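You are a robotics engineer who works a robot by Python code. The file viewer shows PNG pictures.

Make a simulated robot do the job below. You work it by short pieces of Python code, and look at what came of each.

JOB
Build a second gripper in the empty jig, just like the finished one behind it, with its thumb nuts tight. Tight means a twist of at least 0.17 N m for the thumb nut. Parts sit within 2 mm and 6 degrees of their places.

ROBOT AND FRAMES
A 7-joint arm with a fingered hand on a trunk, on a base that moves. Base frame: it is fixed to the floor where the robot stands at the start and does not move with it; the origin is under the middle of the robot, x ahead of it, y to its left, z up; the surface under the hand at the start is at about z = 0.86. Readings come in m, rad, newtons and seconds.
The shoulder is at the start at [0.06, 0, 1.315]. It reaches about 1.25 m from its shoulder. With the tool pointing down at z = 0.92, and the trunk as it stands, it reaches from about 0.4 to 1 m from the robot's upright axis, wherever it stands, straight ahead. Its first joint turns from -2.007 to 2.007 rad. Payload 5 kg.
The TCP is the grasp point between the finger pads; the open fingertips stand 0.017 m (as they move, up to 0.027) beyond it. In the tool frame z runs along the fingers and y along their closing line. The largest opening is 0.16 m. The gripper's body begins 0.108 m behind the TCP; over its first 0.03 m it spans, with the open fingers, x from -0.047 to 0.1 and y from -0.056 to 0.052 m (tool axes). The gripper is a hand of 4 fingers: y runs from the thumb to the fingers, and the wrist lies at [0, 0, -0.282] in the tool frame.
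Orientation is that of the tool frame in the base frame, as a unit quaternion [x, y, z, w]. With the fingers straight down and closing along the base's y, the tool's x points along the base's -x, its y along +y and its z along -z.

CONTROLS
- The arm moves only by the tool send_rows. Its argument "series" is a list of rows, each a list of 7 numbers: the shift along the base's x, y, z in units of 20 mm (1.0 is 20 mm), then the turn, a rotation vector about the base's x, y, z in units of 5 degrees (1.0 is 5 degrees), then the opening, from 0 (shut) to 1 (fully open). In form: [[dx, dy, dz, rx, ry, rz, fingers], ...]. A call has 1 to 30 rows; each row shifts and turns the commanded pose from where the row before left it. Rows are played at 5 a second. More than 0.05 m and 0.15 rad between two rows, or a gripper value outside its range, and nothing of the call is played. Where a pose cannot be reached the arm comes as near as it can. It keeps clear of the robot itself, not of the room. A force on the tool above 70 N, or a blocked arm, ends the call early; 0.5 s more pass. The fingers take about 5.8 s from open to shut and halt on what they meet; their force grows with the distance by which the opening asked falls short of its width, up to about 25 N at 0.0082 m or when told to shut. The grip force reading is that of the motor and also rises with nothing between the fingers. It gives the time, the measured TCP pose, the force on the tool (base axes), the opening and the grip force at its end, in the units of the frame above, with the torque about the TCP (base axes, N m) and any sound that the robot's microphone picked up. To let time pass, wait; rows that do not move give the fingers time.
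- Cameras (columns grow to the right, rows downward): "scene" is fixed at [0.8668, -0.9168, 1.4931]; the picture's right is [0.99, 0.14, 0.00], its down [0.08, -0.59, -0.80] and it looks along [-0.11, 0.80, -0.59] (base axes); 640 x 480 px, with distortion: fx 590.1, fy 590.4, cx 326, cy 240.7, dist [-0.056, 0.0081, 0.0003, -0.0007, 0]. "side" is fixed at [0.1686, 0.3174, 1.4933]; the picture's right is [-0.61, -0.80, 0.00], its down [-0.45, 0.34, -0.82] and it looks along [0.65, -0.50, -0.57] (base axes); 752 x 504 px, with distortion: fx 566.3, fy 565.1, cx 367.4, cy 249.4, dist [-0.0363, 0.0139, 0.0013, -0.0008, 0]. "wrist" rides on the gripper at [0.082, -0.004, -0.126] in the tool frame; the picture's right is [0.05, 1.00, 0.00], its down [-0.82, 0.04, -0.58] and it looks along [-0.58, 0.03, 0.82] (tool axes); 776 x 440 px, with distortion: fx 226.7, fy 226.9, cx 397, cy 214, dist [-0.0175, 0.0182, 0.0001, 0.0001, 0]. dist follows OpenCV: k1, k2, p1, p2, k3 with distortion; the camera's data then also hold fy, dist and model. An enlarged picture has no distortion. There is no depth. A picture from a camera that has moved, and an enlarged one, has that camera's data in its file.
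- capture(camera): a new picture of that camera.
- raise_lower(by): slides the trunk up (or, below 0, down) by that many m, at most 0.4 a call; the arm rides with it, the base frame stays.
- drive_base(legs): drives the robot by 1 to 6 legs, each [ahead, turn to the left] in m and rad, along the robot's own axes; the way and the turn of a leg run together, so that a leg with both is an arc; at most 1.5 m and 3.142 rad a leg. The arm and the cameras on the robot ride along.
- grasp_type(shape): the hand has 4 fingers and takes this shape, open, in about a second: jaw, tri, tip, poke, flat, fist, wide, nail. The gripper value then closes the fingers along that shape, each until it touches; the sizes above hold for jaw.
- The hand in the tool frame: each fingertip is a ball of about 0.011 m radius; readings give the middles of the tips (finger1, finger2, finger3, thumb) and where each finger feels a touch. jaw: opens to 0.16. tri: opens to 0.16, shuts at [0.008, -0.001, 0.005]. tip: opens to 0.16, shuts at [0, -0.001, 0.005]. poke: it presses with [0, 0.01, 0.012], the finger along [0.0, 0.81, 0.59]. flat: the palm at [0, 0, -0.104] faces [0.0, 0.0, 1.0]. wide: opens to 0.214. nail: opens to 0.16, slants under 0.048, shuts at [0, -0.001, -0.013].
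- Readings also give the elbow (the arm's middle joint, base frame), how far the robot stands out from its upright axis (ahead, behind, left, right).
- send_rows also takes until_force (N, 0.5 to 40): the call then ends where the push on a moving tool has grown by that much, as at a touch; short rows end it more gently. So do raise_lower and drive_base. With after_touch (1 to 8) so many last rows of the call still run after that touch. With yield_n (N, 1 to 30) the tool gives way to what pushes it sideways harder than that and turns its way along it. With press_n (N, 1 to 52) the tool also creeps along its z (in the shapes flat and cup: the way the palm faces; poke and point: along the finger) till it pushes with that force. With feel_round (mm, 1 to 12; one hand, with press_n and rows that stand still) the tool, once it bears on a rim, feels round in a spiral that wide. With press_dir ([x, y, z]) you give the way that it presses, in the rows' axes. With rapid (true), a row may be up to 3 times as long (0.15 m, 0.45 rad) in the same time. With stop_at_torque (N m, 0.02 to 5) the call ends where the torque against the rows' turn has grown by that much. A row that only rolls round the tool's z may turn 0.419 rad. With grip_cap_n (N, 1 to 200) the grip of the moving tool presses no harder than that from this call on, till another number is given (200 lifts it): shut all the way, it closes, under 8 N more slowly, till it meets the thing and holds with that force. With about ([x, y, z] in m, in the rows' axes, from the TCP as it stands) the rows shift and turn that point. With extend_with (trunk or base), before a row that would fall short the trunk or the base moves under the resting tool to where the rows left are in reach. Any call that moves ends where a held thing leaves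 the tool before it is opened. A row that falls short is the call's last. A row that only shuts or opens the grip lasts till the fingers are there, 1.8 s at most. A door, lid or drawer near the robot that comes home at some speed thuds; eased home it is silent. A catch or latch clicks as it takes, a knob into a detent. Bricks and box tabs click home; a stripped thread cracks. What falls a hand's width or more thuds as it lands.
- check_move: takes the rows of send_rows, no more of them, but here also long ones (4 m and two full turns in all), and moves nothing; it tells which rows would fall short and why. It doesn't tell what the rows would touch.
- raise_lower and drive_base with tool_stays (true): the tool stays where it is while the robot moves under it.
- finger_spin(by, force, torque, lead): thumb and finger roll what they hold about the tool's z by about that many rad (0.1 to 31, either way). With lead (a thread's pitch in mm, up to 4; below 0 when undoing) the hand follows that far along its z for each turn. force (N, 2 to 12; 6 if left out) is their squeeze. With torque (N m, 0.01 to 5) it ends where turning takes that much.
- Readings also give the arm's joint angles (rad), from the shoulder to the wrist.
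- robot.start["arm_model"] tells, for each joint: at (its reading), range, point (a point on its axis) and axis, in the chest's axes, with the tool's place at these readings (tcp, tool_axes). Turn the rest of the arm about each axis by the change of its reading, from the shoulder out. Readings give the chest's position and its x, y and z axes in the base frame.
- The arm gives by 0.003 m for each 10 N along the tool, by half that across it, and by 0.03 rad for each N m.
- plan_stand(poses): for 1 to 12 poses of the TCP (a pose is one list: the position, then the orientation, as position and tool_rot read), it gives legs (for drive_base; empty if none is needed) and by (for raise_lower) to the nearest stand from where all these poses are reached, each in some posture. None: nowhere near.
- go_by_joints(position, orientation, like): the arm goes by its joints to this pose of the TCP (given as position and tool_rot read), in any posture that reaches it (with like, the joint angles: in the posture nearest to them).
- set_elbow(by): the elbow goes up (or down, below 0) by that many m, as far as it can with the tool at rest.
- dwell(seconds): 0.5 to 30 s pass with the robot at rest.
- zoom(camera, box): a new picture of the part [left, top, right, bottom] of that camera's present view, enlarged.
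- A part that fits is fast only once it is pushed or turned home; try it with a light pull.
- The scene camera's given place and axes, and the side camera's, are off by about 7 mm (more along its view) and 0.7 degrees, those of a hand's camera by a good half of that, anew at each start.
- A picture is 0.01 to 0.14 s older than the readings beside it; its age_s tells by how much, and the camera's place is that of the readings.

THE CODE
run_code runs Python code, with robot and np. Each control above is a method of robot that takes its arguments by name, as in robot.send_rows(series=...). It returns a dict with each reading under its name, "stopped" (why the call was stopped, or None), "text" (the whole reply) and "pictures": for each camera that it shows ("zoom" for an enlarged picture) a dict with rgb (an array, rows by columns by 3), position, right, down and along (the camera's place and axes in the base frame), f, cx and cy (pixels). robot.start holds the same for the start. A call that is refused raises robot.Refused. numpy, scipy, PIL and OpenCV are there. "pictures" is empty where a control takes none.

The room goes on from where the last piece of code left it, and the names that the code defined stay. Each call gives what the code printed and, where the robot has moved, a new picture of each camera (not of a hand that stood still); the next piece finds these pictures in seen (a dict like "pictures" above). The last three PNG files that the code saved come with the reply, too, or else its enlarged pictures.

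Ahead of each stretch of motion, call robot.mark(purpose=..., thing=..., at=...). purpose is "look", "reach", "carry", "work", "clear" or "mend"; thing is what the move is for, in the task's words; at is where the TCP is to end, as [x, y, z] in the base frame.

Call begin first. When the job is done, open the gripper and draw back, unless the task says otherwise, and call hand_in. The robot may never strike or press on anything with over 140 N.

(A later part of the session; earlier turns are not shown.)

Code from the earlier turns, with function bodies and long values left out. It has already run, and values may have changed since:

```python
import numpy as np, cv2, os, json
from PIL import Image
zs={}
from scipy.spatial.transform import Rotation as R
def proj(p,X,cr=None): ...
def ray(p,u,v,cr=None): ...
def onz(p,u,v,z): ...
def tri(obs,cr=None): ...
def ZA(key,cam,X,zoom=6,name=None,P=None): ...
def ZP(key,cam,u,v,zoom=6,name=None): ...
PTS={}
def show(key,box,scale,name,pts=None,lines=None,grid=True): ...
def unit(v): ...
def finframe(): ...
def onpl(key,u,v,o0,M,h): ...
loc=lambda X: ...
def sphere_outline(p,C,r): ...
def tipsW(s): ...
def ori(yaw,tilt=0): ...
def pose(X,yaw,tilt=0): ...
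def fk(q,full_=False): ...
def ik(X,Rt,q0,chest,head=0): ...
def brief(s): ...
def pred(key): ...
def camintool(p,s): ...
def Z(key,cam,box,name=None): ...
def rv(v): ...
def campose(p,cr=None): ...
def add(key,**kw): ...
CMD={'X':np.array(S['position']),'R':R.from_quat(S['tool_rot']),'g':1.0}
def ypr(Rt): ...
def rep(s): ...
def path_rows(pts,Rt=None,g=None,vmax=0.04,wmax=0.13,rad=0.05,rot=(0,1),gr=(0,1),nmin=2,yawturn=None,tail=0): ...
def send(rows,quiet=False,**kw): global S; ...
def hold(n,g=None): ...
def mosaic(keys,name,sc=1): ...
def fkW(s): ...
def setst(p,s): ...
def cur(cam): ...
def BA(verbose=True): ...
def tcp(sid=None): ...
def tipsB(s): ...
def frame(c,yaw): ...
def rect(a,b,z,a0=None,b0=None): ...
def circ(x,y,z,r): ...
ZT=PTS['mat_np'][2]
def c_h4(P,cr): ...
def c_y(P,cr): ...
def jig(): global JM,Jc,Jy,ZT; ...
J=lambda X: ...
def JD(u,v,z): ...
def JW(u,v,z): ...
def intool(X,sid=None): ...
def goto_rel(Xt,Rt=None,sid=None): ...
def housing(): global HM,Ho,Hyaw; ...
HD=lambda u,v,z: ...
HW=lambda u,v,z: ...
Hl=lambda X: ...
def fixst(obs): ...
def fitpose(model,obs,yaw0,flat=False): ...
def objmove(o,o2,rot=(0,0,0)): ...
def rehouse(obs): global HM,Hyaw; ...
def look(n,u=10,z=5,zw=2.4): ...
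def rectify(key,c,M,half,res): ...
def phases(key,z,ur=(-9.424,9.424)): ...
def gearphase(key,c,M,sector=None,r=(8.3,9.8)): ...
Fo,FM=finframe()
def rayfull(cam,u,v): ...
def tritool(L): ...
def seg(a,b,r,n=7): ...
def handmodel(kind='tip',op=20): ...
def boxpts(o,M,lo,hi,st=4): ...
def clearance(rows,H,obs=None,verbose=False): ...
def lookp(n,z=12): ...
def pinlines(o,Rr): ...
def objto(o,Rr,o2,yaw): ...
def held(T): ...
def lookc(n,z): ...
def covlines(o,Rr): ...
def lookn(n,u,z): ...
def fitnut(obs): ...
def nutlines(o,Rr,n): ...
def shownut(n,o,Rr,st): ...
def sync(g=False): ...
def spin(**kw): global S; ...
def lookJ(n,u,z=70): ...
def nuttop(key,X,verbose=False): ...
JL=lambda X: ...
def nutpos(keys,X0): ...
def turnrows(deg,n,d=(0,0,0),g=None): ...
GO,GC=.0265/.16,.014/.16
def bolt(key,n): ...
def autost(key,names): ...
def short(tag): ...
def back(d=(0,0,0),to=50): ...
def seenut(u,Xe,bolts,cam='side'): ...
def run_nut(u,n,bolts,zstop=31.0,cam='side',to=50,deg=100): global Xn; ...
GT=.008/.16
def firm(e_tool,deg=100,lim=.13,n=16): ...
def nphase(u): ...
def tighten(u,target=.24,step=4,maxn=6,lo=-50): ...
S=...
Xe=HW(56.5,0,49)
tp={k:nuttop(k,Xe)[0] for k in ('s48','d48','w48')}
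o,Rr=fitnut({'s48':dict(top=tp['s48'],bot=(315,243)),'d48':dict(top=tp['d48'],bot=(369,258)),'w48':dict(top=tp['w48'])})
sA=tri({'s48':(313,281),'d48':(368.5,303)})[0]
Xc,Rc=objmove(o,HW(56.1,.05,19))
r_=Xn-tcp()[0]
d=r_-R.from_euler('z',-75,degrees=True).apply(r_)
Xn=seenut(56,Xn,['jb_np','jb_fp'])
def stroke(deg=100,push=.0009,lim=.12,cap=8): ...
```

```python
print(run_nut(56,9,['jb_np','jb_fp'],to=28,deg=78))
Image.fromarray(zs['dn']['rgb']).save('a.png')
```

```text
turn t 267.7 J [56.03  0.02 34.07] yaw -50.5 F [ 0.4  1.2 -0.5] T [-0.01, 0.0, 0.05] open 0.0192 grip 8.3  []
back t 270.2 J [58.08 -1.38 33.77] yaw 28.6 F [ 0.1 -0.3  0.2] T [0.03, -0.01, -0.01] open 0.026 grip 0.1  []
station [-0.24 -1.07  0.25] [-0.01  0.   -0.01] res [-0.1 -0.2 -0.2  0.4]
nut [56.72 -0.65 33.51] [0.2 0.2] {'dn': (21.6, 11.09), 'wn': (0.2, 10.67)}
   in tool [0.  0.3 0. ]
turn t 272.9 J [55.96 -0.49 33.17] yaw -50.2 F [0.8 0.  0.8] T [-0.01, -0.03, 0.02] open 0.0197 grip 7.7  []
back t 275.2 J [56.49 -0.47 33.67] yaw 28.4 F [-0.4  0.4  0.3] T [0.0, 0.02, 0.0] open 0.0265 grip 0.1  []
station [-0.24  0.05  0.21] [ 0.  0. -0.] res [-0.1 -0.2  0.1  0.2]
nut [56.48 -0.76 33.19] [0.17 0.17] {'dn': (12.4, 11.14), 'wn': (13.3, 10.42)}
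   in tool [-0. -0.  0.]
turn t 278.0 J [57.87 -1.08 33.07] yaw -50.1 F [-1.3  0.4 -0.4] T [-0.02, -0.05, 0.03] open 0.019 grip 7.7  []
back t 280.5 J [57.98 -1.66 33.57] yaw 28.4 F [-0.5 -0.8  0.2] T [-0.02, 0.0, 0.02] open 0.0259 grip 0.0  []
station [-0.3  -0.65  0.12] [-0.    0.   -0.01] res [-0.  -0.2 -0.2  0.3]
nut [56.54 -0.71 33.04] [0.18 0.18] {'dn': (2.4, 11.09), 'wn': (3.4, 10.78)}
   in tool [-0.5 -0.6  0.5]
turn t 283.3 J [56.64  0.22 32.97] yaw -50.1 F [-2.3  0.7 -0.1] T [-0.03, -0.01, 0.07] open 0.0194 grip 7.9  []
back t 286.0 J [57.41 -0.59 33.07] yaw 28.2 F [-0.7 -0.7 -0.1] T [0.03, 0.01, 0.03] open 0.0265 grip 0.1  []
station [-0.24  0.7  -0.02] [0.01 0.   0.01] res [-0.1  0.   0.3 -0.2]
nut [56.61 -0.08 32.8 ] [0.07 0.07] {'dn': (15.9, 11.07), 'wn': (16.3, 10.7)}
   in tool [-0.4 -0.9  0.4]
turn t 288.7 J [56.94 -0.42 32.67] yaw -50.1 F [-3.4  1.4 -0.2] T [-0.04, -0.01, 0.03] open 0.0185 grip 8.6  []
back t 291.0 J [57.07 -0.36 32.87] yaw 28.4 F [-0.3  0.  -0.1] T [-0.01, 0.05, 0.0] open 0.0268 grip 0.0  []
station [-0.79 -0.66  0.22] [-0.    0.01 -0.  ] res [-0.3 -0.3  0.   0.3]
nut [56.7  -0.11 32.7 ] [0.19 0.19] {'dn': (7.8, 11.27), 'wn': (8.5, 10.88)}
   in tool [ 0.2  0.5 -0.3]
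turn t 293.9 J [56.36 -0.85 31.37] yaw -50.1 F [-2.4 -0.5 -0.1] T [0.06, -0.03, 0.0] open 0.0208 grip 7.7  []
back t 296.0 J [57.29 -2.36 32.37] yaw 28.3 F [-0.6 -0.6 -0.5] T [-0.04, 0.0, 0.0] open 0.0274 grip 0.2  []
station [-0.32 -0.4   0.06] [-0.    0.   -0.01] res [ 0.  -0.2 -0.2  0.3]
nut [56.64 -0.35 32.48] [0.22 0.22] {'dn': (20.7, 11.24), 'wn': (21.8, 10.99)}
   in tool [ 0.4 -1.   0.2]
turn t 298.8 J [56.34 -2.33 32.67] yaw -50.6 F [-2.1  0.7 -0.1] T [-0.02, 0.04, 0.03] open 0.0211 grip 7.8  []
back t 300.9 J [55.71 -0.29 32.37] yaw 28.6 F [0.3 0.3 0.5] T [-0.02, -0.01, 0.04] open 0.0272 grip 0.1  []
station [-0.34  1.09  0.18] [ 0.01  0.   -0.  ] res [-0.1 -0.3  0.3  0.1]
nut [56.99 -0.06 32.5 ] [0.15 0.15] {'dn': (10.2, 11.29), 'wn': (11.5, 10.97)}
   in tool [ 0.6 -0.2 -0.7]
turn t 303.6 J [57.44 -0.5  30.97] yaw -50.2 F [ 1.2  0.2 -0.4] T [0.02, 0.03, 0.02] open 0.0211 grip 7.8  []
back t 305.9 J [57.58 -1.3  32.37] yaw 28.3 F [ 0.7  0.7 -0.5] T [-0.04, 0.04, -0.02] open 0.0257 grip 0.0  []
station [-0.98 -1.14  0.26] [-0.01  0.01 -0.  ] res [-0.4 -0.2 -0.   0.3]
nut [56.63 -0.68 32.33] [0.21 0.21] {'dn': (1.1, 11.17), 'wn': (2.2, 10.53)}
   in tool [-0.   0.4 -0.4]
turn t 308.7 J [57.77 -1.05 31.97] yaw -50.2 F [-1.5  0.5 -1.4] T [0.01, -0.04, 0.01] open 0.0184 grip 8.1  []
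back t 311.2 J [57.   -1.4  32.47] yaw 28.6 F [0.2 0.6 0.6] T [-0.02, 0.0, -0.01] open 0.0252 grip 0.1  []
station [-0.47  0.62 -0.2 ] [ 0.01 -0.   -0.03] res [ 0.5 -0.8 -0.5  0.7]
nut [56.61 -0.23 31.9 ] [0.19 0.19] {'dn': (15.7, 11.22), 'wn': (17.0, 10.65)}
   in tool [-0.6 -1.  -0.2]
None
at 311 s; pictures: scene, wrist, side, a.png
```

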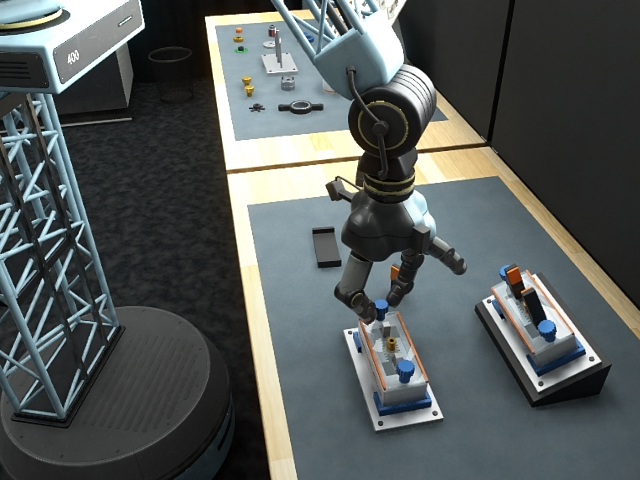

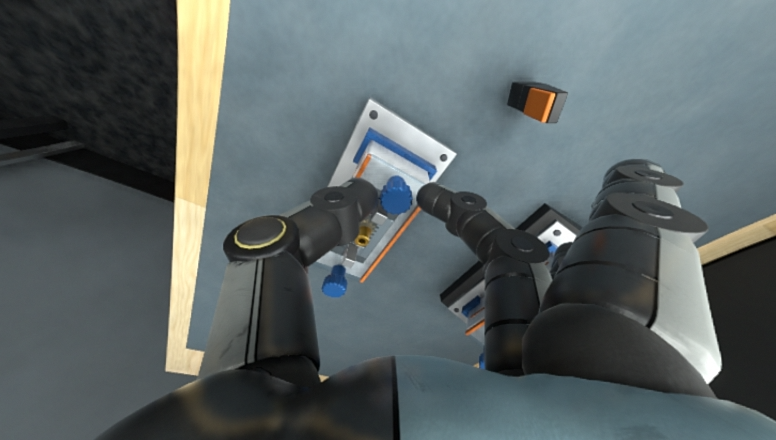

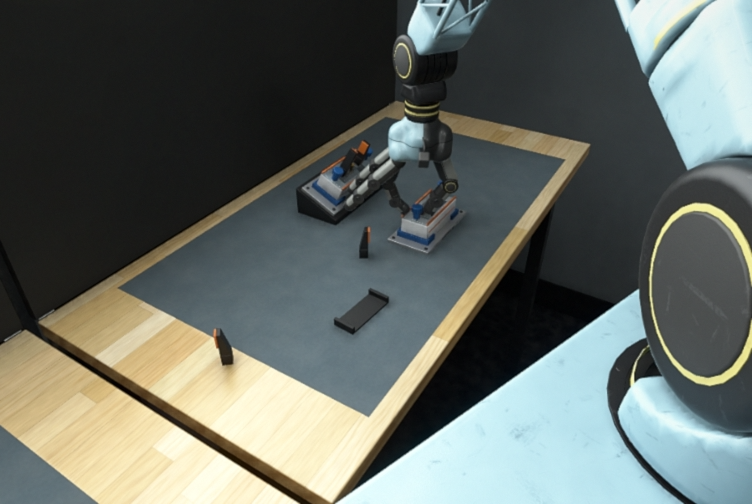

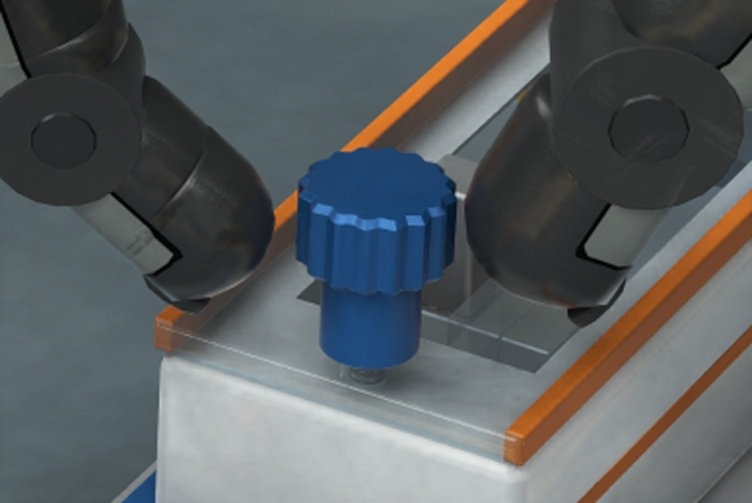

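```python
r=run_nut(56,5,['jb_np','jb_fp'],zstop=30.9,to=28,deg=78); print(r)
def firm(e_tool,deg=100,lim=.13,n=16):
    send(path_rows([CMD['X']+tcp()[1].apply(np.array(e_tool)/1000)],nmin=1)+hold(1,GT),quiet=True,grip_cap_n=25); short('shut')
    send(turnrows(-deg,n,(0,0,-.0002)),quiet=True,stop_at_torque=lim); short('turn'); return S['stopped']
if r!='stopped':
    e=intool(Xn)*1000-[0,-.3,-1.2]; st=firm(np.clip(e*.7,-1.2,1.2),deg=76,n=12)
```

```text
turn t 314.0 J [56.71 -1.62 32.77] yaw -50.1 F [-2.9 -0.1  0.3] T [-0.02, -0.07, 0.03] open 0.0193 grip 8.4  []
back t 316.5 J [57.93 -1.21 32.07] yaw 28.4 F [-0.2 -0.2  0.7] T [0.01, -0.02, -0.03] open 0.0263 grip 0.1  []
station [-0.14 -0.2   0.39] [ 0. -0. -0.] res [-0.3 -0.1  0.2  0.2]
nut [57.04  0.13 32.01] [0.15 0.15] {'dn': (10.2, 11.38), 'wn': (11.4, 11.12)}
   in tool [ 0.4 -1.9 -0.2]
turn t 319.0 J [56.55 -1.77 32.27] yaw -50.2 F [-2.8  1.6 -0.7] T [0.01, -0.01, 0.04] open 0.0199 grip 7.6  []
back t 321.3 J [58.08 -1.38 33.77] yaw 28.4 F [ 0.5  0.  -0.4] T [-0.03, -0.01, 0.01] open 0.0268 grip 0.1  []
station [-1.02 -0.57 -0.14] [-0.    0.01 -0.01] res [ 0.1 -0.4 -0.4  0.4]
nut [56.84 -0.1  31.7 ] [0.23 0.23] {'dn': (0.2, 11.24), 'wn': (1.2, 11.04)}
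   in tool [ 0.1 -0.5  0.8]
turn t 324.1 J [57.06 -0.68 32.17] yaw -50.2 F [-2.2  0.1 -0.2] T [-0.03, -0.02, -0.01] open 0.0194 grip 8.0  []
back t 326.4 J [58.71 -0.54 33.37] yaw 28.4 F [-0.2  0.7 -1.6] T [0.02, 0.0, -0.02] open 0.0268 grip 0.0  []
station [-0.42 -0.6  -0.06] [-0.01  0.    0.  ] res [-0.1 -0.  -0.1  0. ]
nut [56.61  0.17 31.39] [0.22 0.22] {'dn': (13.2, 11.32), 'wn': (14.4, 11.44)}
   in tool [-0.1 -0.8  1.5]
turn t 329.1 J [56.43 -0.34 31.27] yaw -50.0 F [-1.   0.1 -0.1] T [0.02, -0.03, 0.0] open 0.0199 grip 8.1  []
back t 331.6 J [58.1   0.43 30.67] yaw 28.6 F [-0.3 -0.1 -0.1] T [-0.02, -0.01, 0.0] open 0.0273 grip 0.0  []
station [ 0.45 -0.89  0.62] [-0.   -0.01 -0.03] res [ 0.1 -0.6 -0.2  1. ]
nut [57.12  0.33 31.55] [0.26 0.26] {'dn': (5.1, 11.45), 'wn': (6.2, 11.03)}
   in tool [ 0.5 -0.4 -0.2]
turn t 334.4 J [56.16  0.93 29.87] yaw -50.1 F [-1.5 -0.2  0.5] T [-0.02, 0.01, 0.0] open 0.0193 grip 8.1  []
back t 336.9 J [56.9  -0.52 32.17] yaw 28.7 F [-0.3 -0.4 -0.2] T [-0.01, 0.01, 0.0] open 0.0275 grip 0.1  []
station [-0.23 -0.44 -0.1 ] [-0.   -0.   -0.03] res [ 0.5 -0.7 -0.7  0.8]
nut [56.64  0.03 31.04] [0.27 0.27] {'dn': (17.9, 11.08), 'wn': (19.2, 10.87)}
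   in tool [0.9 0.2 0.4]
None
shut t 338.3 J [56.66 -0.32 29.77] yaw 28.2 F [ 0.2  1.6 -0.4] T [0.05, -0.03, 0.01] open 0.0189 grip 25.2  []
turn t 341.1 J [56.17 -0.78 28.77] yaw -48.0 F [-2.9  1.3  0. ] T [-0.02, 0.01, 0.01] open 0.0185 grip 25.1  []
at 341 s; pictures: scene, wrist, side, 501_zoom.png, 505_zoom.png, 506_zoom.png
```

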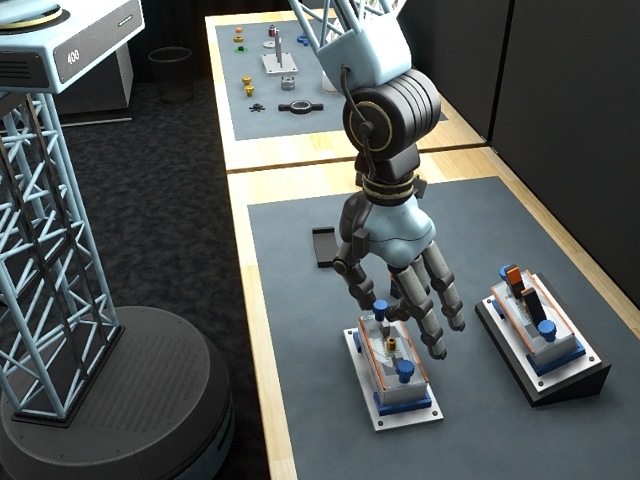

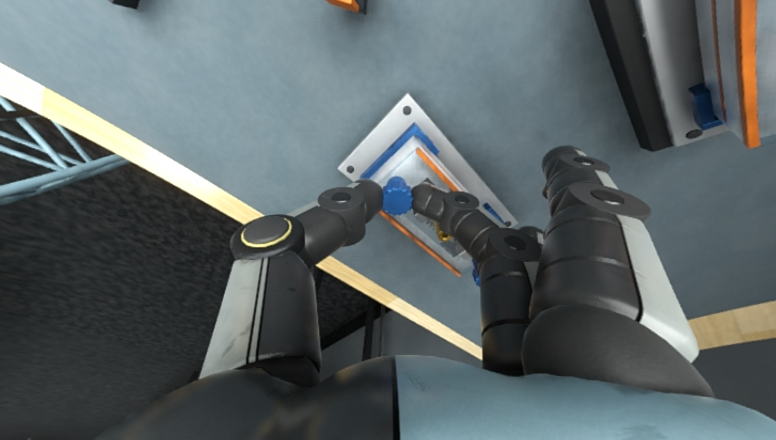

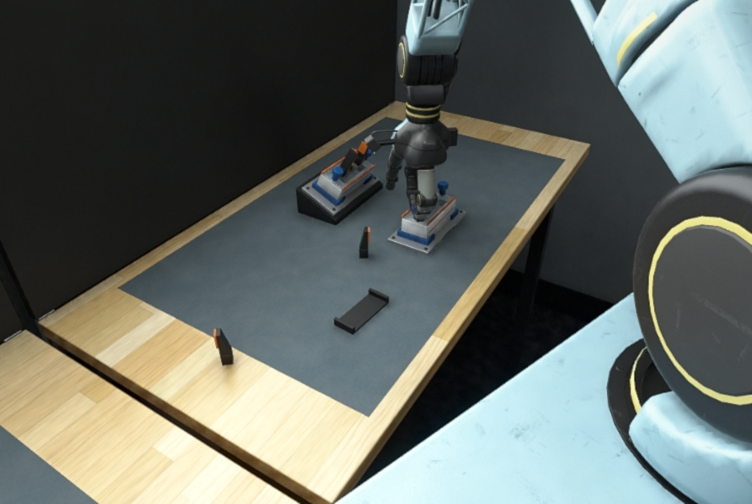

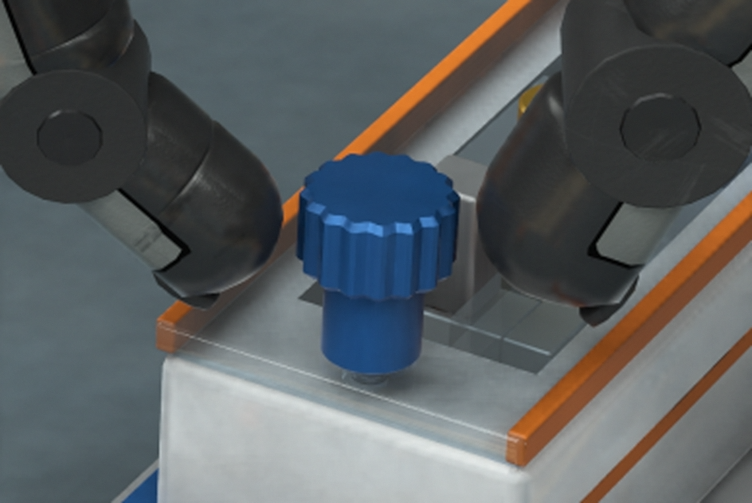

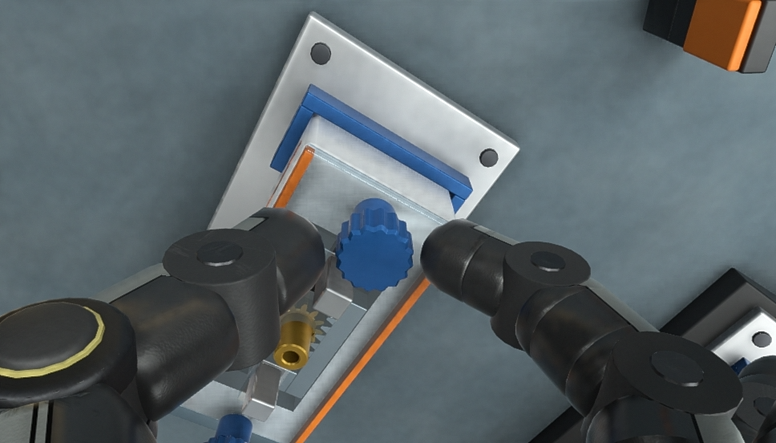

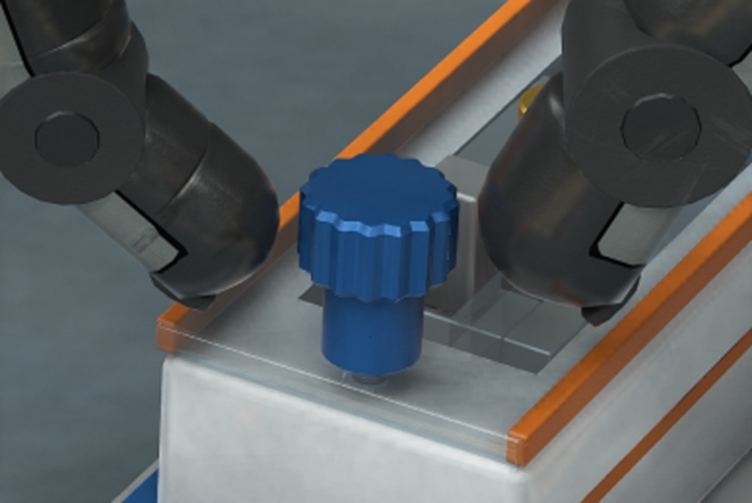

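```python
back(JD(0,0,.6),to=28); Xn=seenut(56,JW(56.5,0,48.24+30.9),['jb_np','jb_fp'])
e=intool(Xn)*1000-[0,-.3,-1.0]; st=firm(np.clip(e*.6,-1.2,1.2),deg=76,n=12)
if st: print(tighten(56.4,target=.25,maxn=5,lo=-49))
```

```text
back t 343.6 J [57.73  0.57 29.77] yaw 28.6 F [ 0.   0.  -0.8] T [-0.01, 0.02, 0.0] open 0.0257 grip 0.1  []
station [ 0.48 -0.5   0.72] [-0.   -0.01 -0.01] res [-0.2 -0.3  0.1  0.7]
nut [57.04  0.29 31.2 ] [0.17 0.17] {'dn': (9.2, 11.51), 'wn': (10.4, 10.49)}
   in tool [ 0.3 -0.4 -1.4]
shut t 345.1 J [56.   -0.08 28.67] yaw 28.1 F [-0.1  1.   0.7] T [0.01, -0.01, -0.01] open 0.0163 grip 24.9  []
turn t 348.3 J [55.75  0.12 28.37] yaw -47.0 F [-1.   1.3  0.9] T [-0.03, -0.02, 0.12] open 0.0163 grip 24.5 stopped in row 12: the torque grew by the amount asked; the commanded pose is now the measured one []
start (np.float64(4.4), np.float64(15.35))
end of stroke
at 348 s; pictures: scene, wrist, side, 511_zoom.png, 512_zoom.png, 515_zoom.png
```

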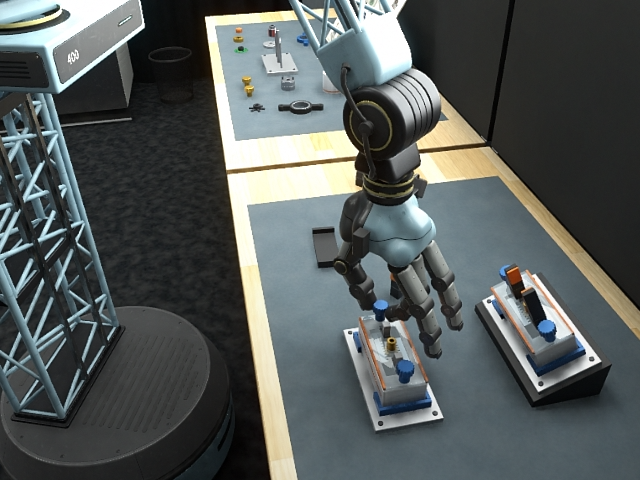

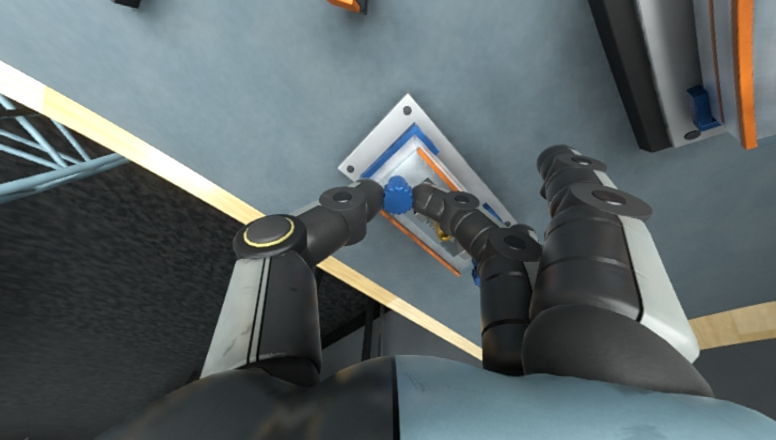

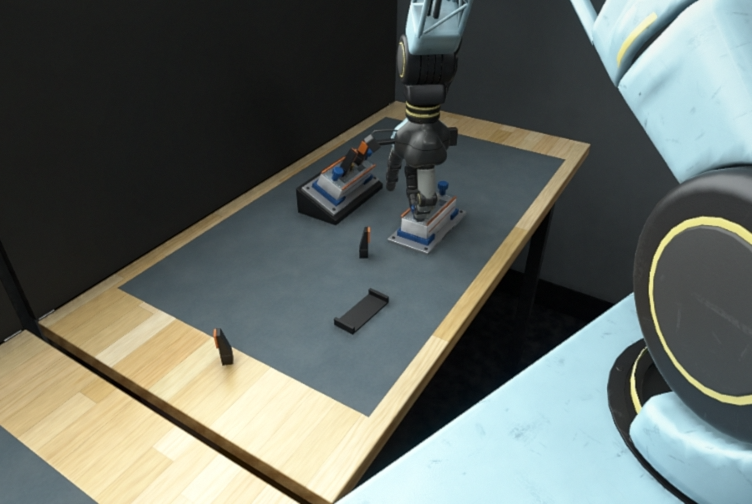

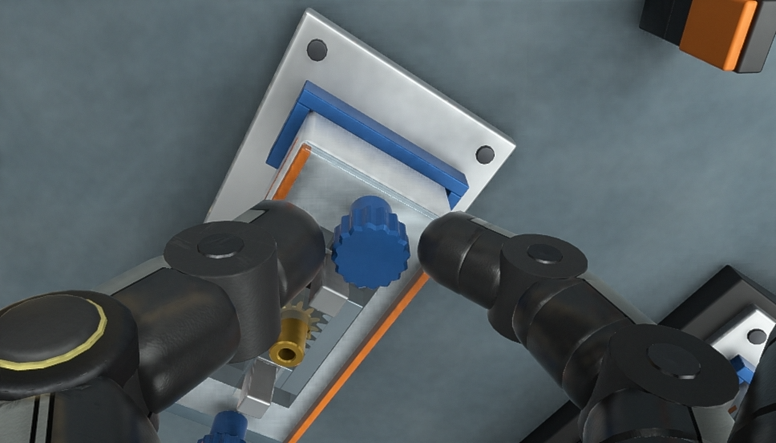

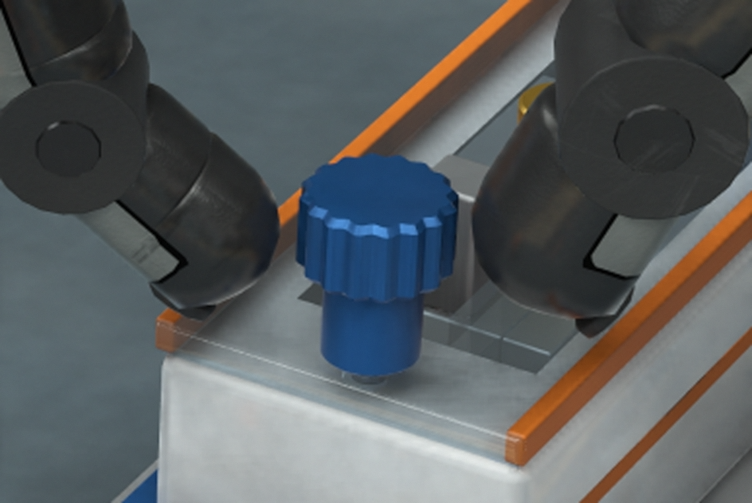

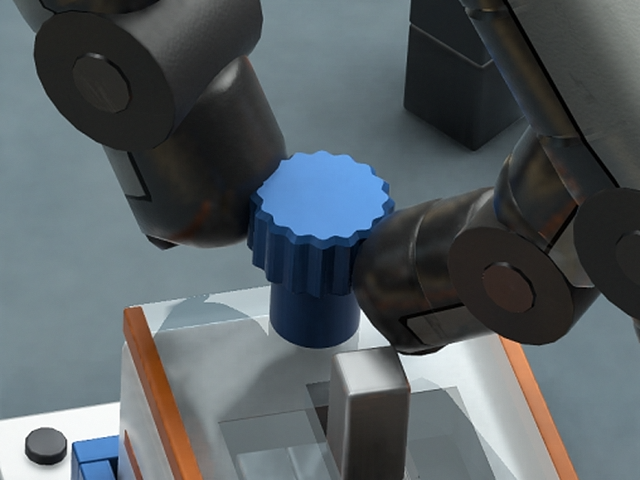

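```python
back(JD(0,0,.4),to=2); Xn=seenut(56,JW(56.5,0,48.24+30.8),['jb_np','jb_fp'],cam='scene')
e=intool(Xn)*1000-[0,-.3,-1.2]
send(path_rows([CMD['X']+tcp()[1].apply(np.clip(e*.7,-1,1)/1000)],nmin=1)+hold(1,0),quiet=True,grip_cap_n=25); short('shut'); print(nphase(56.4))
send(turnrows(-16,6),quiet=True,stop_at_torque=.27); short('turn')
if S['wrist_torque'][2]<.26: print(tighten(56.4,target=.26,maxn=4,lo=-45))
T=[]
for i in range(3): S=robot.dwell(seconds=.5); T.append(S['wrist_torque'][2])
print(T,nphase(56.4))
```

```text
back t 350.8 J [56.17  0.39 28.97] yaw 2.0 F [ 0.6 -0.1  0.9] T [0.01, -0.01, 0.03] open 0.0266 grip 0.1  []
station [-0.6   0.65  0.35] [ 0.01  0.   -0.02] res [-0.4 -0.6  0.4  0.5]
nut [56.6  -0.21 30.82] [0.13 0.13] {'dn': (5.4, 17.2), 'wn': (5.2, 10.5)}
   in tool [-0.3  0.4 -1.6]
shut t 352.3 J [56.2   0.17 28.17] yaw 1.8 F [-0.2 -0.5 -0.3] T [0.03, -0.02, 0.02] open 0.0183 grip 24.8  []
(np.float64(5.5), np.float64(16.49))
turn t 354.1 J [56.95 -0.11 30.17] yaw -13.7 F [ 0.3  0.8 -0.1] T [0.0, -0.02, 0.21] open 0.0181 grip 25.0  []
start (np.float64(20.4), np.float64(16.85))
step t 354.9 J [56.91 -0.2  30.17] yaw -18.1 F [-1.2  1.5 -0.2] T [0.01, 0.0, 0.25] open 0.018 grip 24.9  []
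    phase (np.float64(16.3), np.float64(16.85))
step t 356.0 J [57.04 -0.14 29.77] yaw -21.7 F [ 0.2 -0.8 -0.3] T [0.03, -0.05, 0.25] open 0.018 grip 24.5  []
    phase (np.float64(13.5), np.float64(16.46))
step t 356.7 J [56.73 -0.13 30.57] yaw -25.7 F [-0.8 -1.1 -0.4] T [0.0, -0.02, 0.27] open 0.018 grip 25.2  []
    phase (np.float64(11.1), np.float64(16.83))
reached
[0.3, 0.3, 0.25] (np.float64(10.4), np.float64(16.85))
at 358 s; pictures: scene, wrist, side, 527_zoom.png, 529_zoom.png, 533_zoom.png
```

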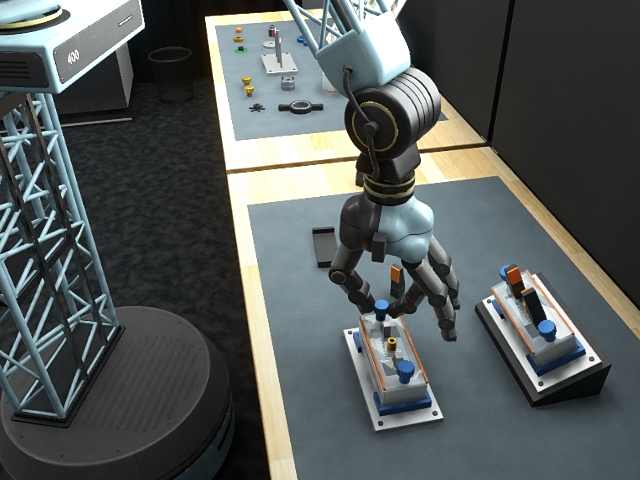

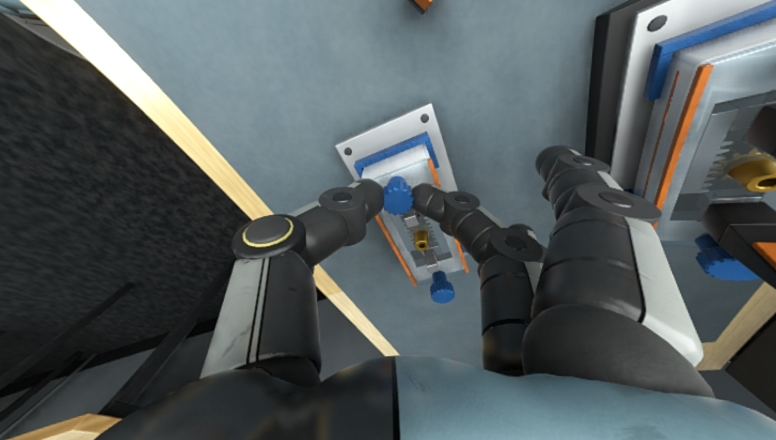

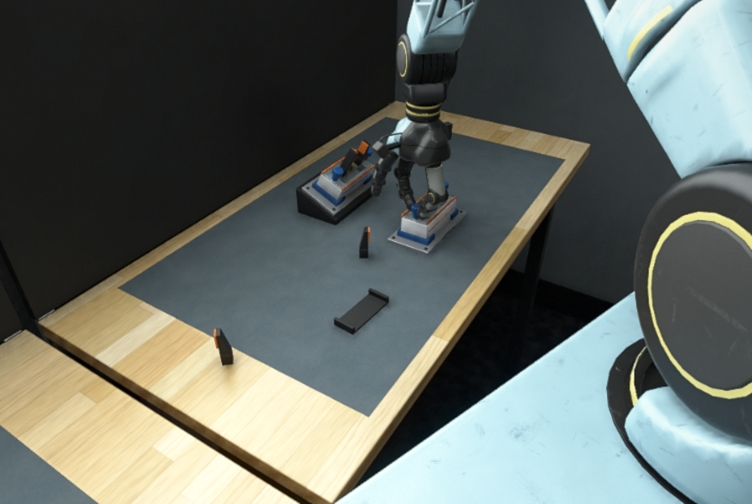

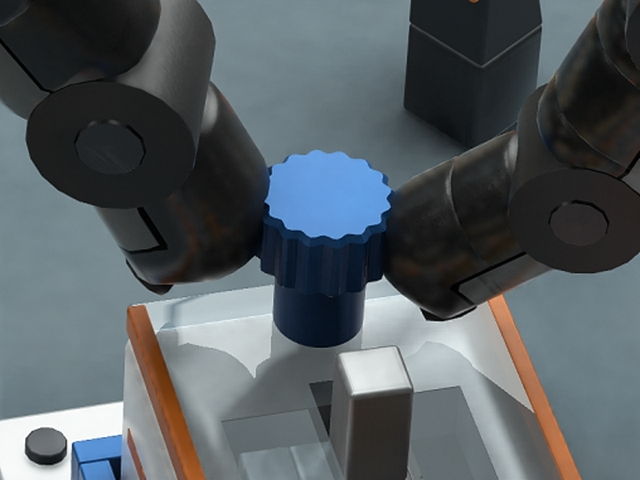

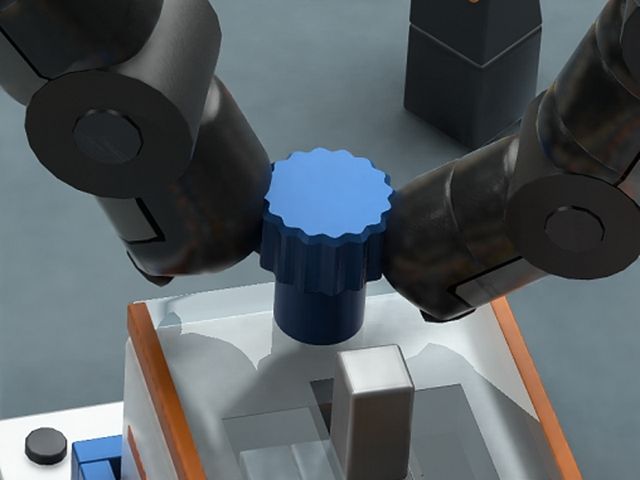

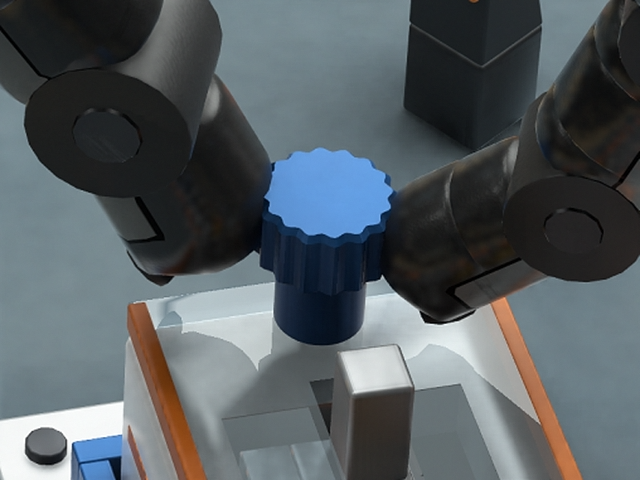

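```python
D_,W_=8.1,8.1
FG={'bfl':(D_,W_,0),'bfr':(D_,-W_,0),'bbl':(-D_,W_,0),'bbr':(-D_,-W_,0),'sfl':(D_,W_,20),'sfr':(D_,-W_,20),'sbl':(-D_,W_,20),'sbr':(-D_,-W_,20),'tfl':(D_,W_,61.2),'tfr':(D_,-W_,61.2),'tbl':(1.9,W_,61.2),'tbr':(1.9,-W_,61.2)}
def fglines(o,Rr):
    W=lambda *n:o+Rr.apply(np.array([FG[k] for k in n])/1000)
    return [W('bfl','bfr','bbr','bbl','bfl'),W('sfl','sfr','sbr','sbl','sfl'),W('tfl','tfr','tbr','tbl','tfl'),W('bfl','tfl'),W('bfr','tfr'),W('bbl','sbl','tbl'),W('bbr','sbr','tbr')]
of2,Rf2=fitpose(FG,{'f2_sc':dict(tbr=(149,228),tbl=(200,258),tfl=(184,268),tfr=(133,238),bfl=(167,447),bfr=(120,417),sbl=(213,362),sfl=(171,390),bbl=(208,416)),
 'w7_f2':dict(tbr=(462,89),tbl=(511,279),tfl=(452,318),tfr=(397,130),bfl=(304,317),bfr=(261,181)),'j_si':dict(bfr=(133,430),bbr=(83,429),sbr=(82,381))},122,flat=True)
of1,Rf1=fitpose(FG,{'f1_sc':dict(bbr=(535,313),bfr=(561,293),bbl=(497,299),sbr=(537,264),sfr=(563,245),sbl=(498,251)),'w2_f1':dict(sbl=(334,145),sbr=(256,237),bbl=(268,143),bbr=(196,230),tbl=(532,187),tbr=(440,290),tfr=(461,309),tfl=(553,209)),'f1_si':dict(bfl=(584,447),bbl=(646,439),sfl=(573,397),sbl=(636,389))},-60,flat=True)
yawof=lambda Rr:np.degrees(np.arctan2(*Rr.apply([1,0,0])[[1,0]])); print(of2,yawof(Rf2),of1,yawof(Rf1))
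Image.fromarray(np.hstack([show('f2_sc',(100,215,235,460),3,None,lines=fglines(of2,Rf2)),show('f1_sc',(470,100,600,345),3,None,lines=fglines(of1,Rf1)),show('f1_si',(520,220,670,465),3,None,lines=fglines(of1,Rf1))])).save('a.png')
Fh=Fo+FM@[0,0,.04824-(PTS['jb_np'][2]-ZT)]
LL=[]
for sg in (1,-1): LL+=fglines(Fh+FM@[sg*.030,0,.006],R.from_matrix(FM)*R.from_euler('z',90+90*sg,degrees=True))
LL+=[(Fh+np.array(rect(64.3,29,5))/1000@FM.T,(0,255,0))]+[(Fh+circ(s_*56,0,30.2,11)/1000@FM.T,(0,255,0)) for s_ in (1,-1)]
show('F_si',(220,0,570,330),3,'b',lines=LL); show('fin2',(120,20,480,400),2.6,'c',lines=LL);
```

```text
u,v,z [153.9  -58.33 -47.97] rot u,v [0. 0.] yaw 122.03 sd [0.05 0.06 0.12 0.01 0.01 0.3 ] rms 1.28 max 3.1
u,v,z [494.65 -86.67 -48.11] rot u,v [-0.  0.] yaw -47.49 sd [0.1  0.07 0.13 0.01 0.01 0.34] rms 1.05 max 2.7
[ 0.8693 -0.2133  0.8609] -127.7650720414817 [0.7782 0.1163 0.8607] 62.710650904542646
at 358 s; pictures: a.png, b.png, c.png
```

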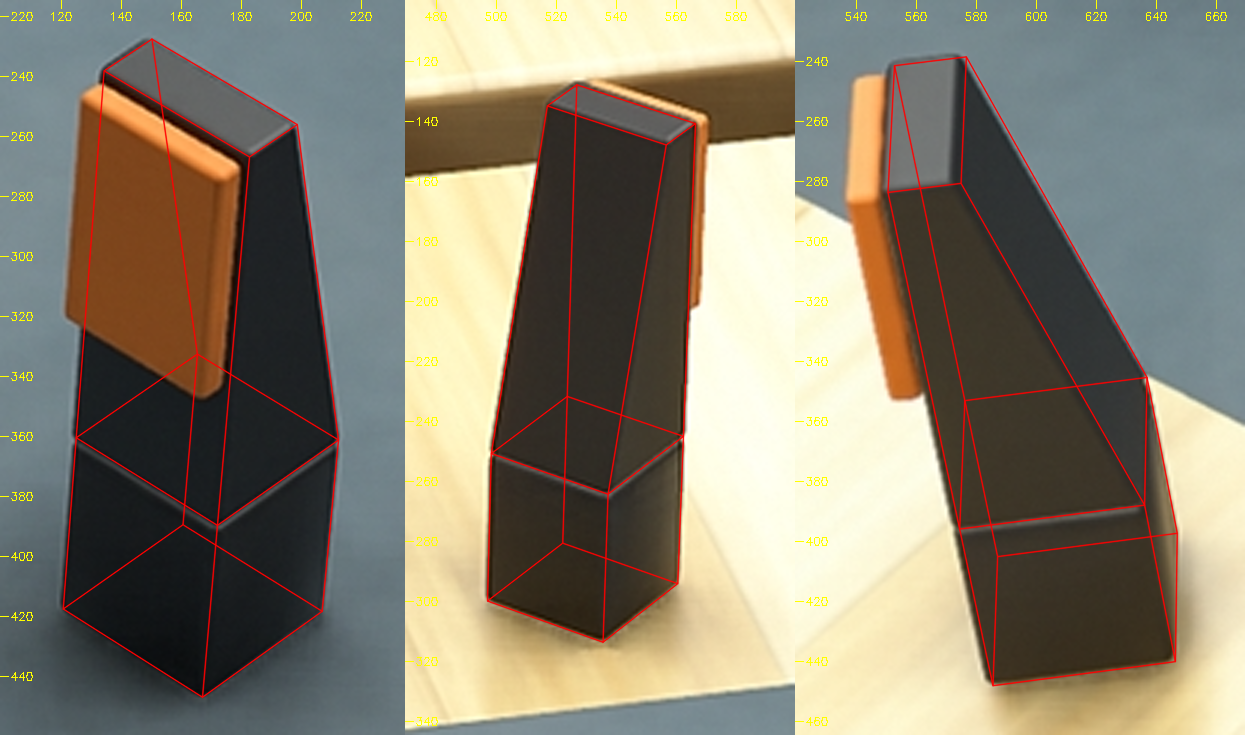

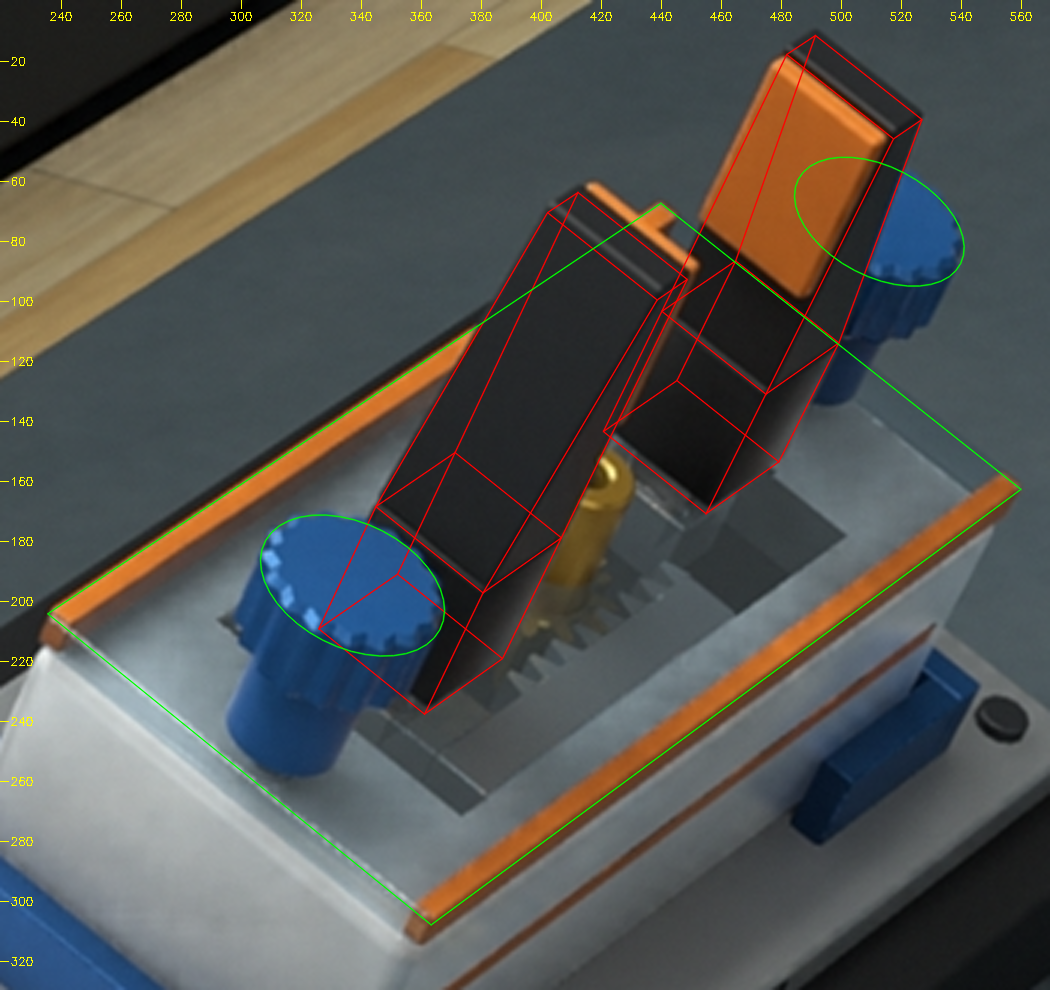

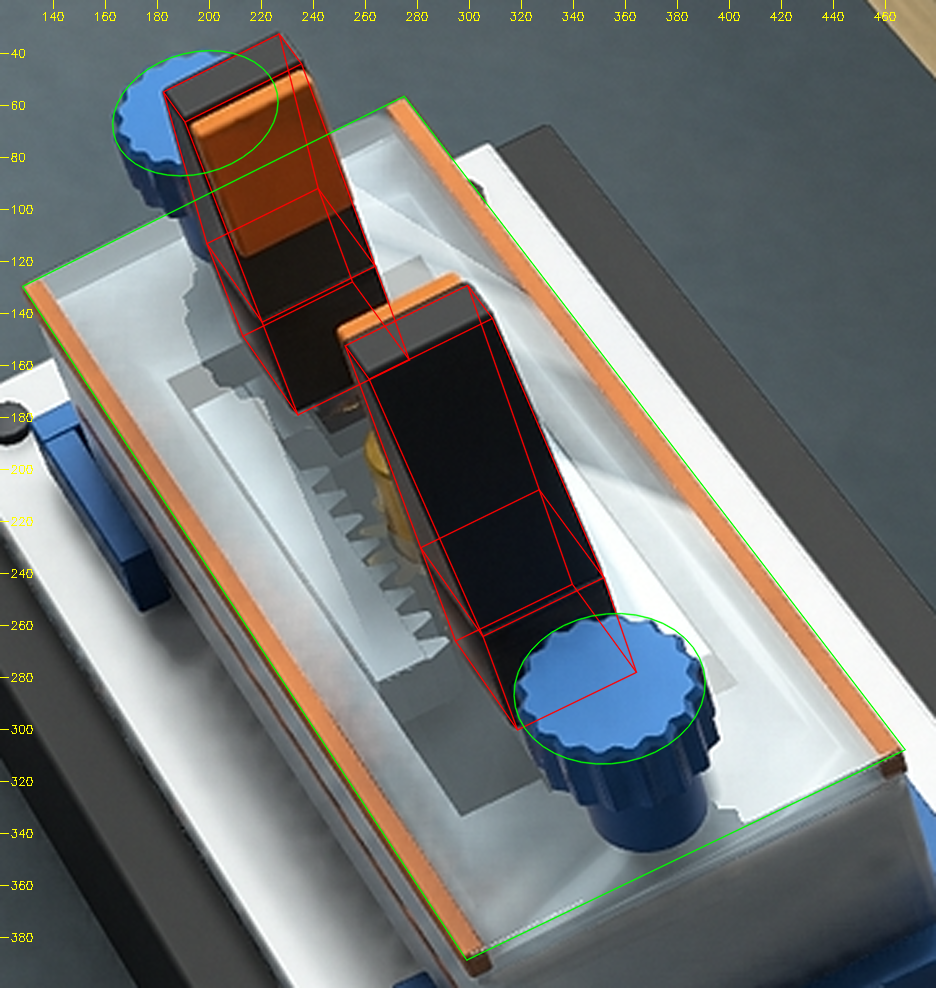

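```python
import inspect
ZA('p_si','side',np.array([0.869,-0.30,0.90]),3,'a')
ZA('p_sc','scene',np.array([0.90,-0.33,0.92]),3,'b')
p=robot.capture(camera='wrist'); Image.fromarray(p['pictures']['wrist']['rgb']).save('c.png')
print(of2,yawof(Rf2),of1,yawof(Rf1),Ho,Hyaw,Fo)
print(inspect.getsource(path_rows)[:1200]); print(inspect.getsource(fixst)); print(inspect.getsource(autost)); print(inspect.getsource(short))
```

```text
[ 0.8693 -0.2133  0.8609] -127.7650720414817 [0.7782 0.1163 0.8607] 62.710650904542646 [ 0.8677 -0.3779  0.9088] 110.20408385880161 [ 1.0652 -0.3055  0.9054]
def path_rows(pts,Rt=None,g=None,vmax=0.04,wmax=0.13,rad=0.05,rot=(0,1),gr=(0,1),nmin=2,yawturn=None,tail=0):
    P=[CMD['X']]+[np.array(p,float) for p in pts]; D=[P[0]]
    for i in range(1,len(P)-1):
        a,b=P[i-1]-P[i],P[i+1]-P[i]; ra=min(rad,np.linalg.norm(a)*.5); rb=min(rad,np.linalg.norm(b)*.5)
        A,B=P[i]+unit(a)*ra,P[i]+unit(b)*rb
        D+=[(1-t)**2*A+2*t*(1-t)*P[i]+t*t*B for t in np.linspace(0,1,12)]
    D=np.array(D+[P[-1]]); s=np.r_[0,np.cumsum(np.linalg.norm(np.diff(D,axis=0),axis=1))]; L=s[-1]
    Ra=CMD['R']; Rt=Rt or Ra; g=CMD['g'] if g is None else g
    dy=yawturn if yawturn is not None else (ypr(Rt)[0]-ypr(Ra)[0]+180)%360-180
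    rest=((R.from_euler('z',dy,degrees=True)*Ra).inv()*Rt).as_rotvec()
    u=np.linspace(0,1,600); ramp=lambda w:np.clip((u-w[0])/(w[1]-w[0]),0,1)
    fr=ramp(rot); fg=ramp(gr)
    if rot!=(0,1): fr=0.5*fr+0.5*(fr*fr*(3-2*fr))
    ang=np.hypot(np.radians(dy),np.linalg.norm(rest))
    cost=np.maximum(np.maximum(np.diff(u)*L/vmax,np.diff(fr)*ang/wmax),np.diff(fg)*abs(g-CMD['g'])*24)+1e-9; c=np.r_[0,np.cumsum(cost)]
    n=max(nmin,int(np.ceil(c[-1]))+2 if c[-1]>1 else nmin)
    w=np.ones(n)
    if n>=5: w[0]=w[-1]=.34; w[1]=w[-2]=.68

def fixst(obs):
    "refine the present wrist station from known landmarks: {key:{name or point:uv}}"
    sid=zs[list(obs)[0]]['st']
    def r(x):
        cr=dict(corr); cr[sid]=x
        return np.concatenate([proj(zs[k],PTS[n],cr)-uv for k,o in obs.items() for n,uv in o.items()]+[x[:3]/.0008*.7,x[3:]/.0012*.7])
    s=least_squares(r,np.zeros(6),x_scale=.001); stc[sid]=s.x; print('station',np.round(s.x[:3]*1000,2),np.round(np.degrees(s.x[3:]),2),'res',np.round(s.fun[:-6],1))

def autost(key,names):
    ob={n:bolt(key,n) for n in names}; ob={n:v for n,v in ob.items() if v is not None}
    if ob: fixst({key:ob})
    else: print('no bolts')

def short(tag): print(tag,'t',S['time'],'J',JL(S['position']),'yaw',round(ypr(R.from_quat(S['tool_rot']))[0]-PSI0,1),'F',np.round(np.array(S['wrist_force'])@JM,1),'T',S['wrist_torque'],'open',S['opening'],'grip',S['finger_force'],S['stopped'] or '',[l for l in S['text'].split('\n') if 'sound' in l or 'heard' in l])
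at 358 s; pictures: a.png, b.png, c.png
```

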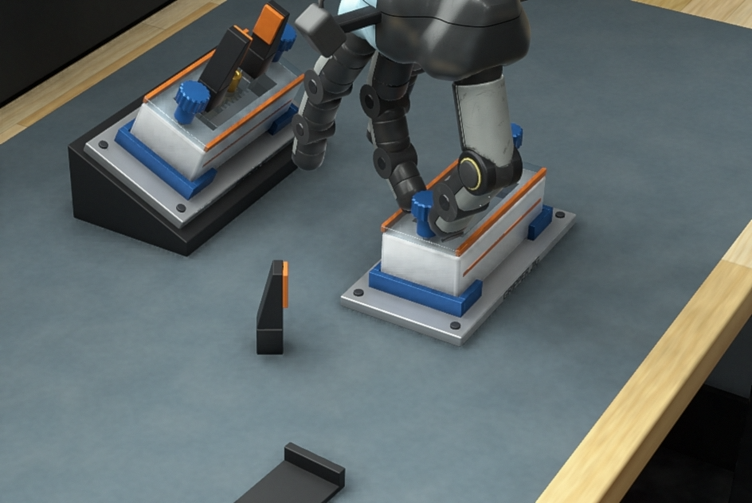

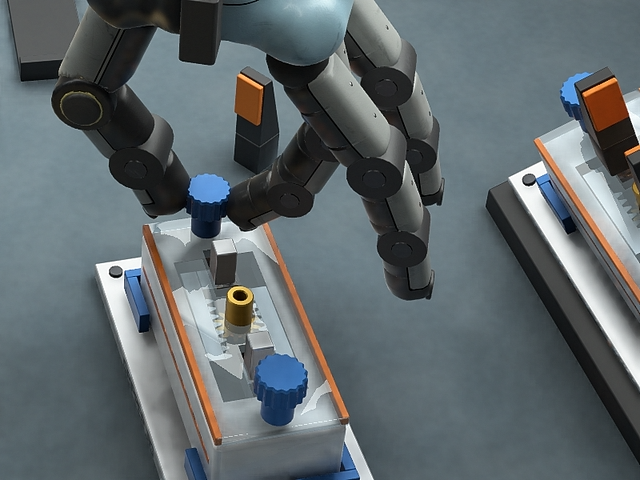

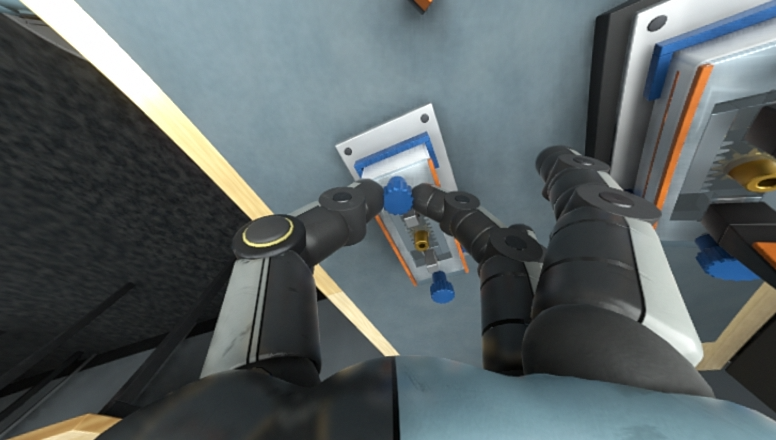

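```python
ZA('g2_si','side',of2+[0,0,.03],6); ZA('g2_sc','scene',of2+[0,0,.03],6)
show('g2_si',(276,102,476,402),3,'a',lines=fglines(of2,Rf2)); show('g2_sc',(220,90,420,390),3,'b',lines=fglines(of2,Rf2))
psi2=yawof(Rf2); Rg=ori(psi2)
for hh in (27,32,38):
    Xg=of2+[0,0,hh/1000]-Rg.apply([0,-0.0005,0.005])
    g0=CMD['g']; CMD['g']=.028/.16
    rows=path_rows([CMD['X']+[0,0,.035],Xg*[1,1,0]+[0,0,.968],Xg],Rg,.032/.16,rot=(.15,.75),rad=.025)
    print(hh,Xg,len(rows)); clearance(rows,handmodel('tip',30),['finished','f2','work'])
    CMD['g']=g0
print(robot.check_move(series=rows)['text'])
```

```text
27 [ 0.8697 -0.2136  0.8929] 9
finished [29 16  8  7  8 11  7  3  8]
f2 [90 88 67 49 35 28  5  5  5]
work [12 23 41 46 55 63 45 42 41]
table [65 80 93 93 92 86 53 28 16]
32 [ 0.8697 -0.2136  0.8979] 9
finished [29 16  8  7  7 10  8  3  6]
f2 [90 89 68 50 37 29  7  5  5]
work [12 22 40 45 53 63 47 43 42]
table [65 80 93 93 92 88 58 33 21]
38 [ 0.8697 -0.2136  0.9039] 9
finished [29 17  8  6  6  8  8  3  4]
f2 [90 89 69 52 38 30 10  5  5]
work [12 22 40 44 52 62 49 43 42]
table [65 80 93 93 93 90 63 39 27]
every row is in reach
fingertips at the last pose, as now bent (base frame): [[0.963, -0.248, 0.901], [0.884, -0.224, 0.899], [0.925, -0.294, 0.901], [0.854, -0.2, 0.902]]
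at 358 s; pictures: scene, wrist, side, a.png, b.png
```

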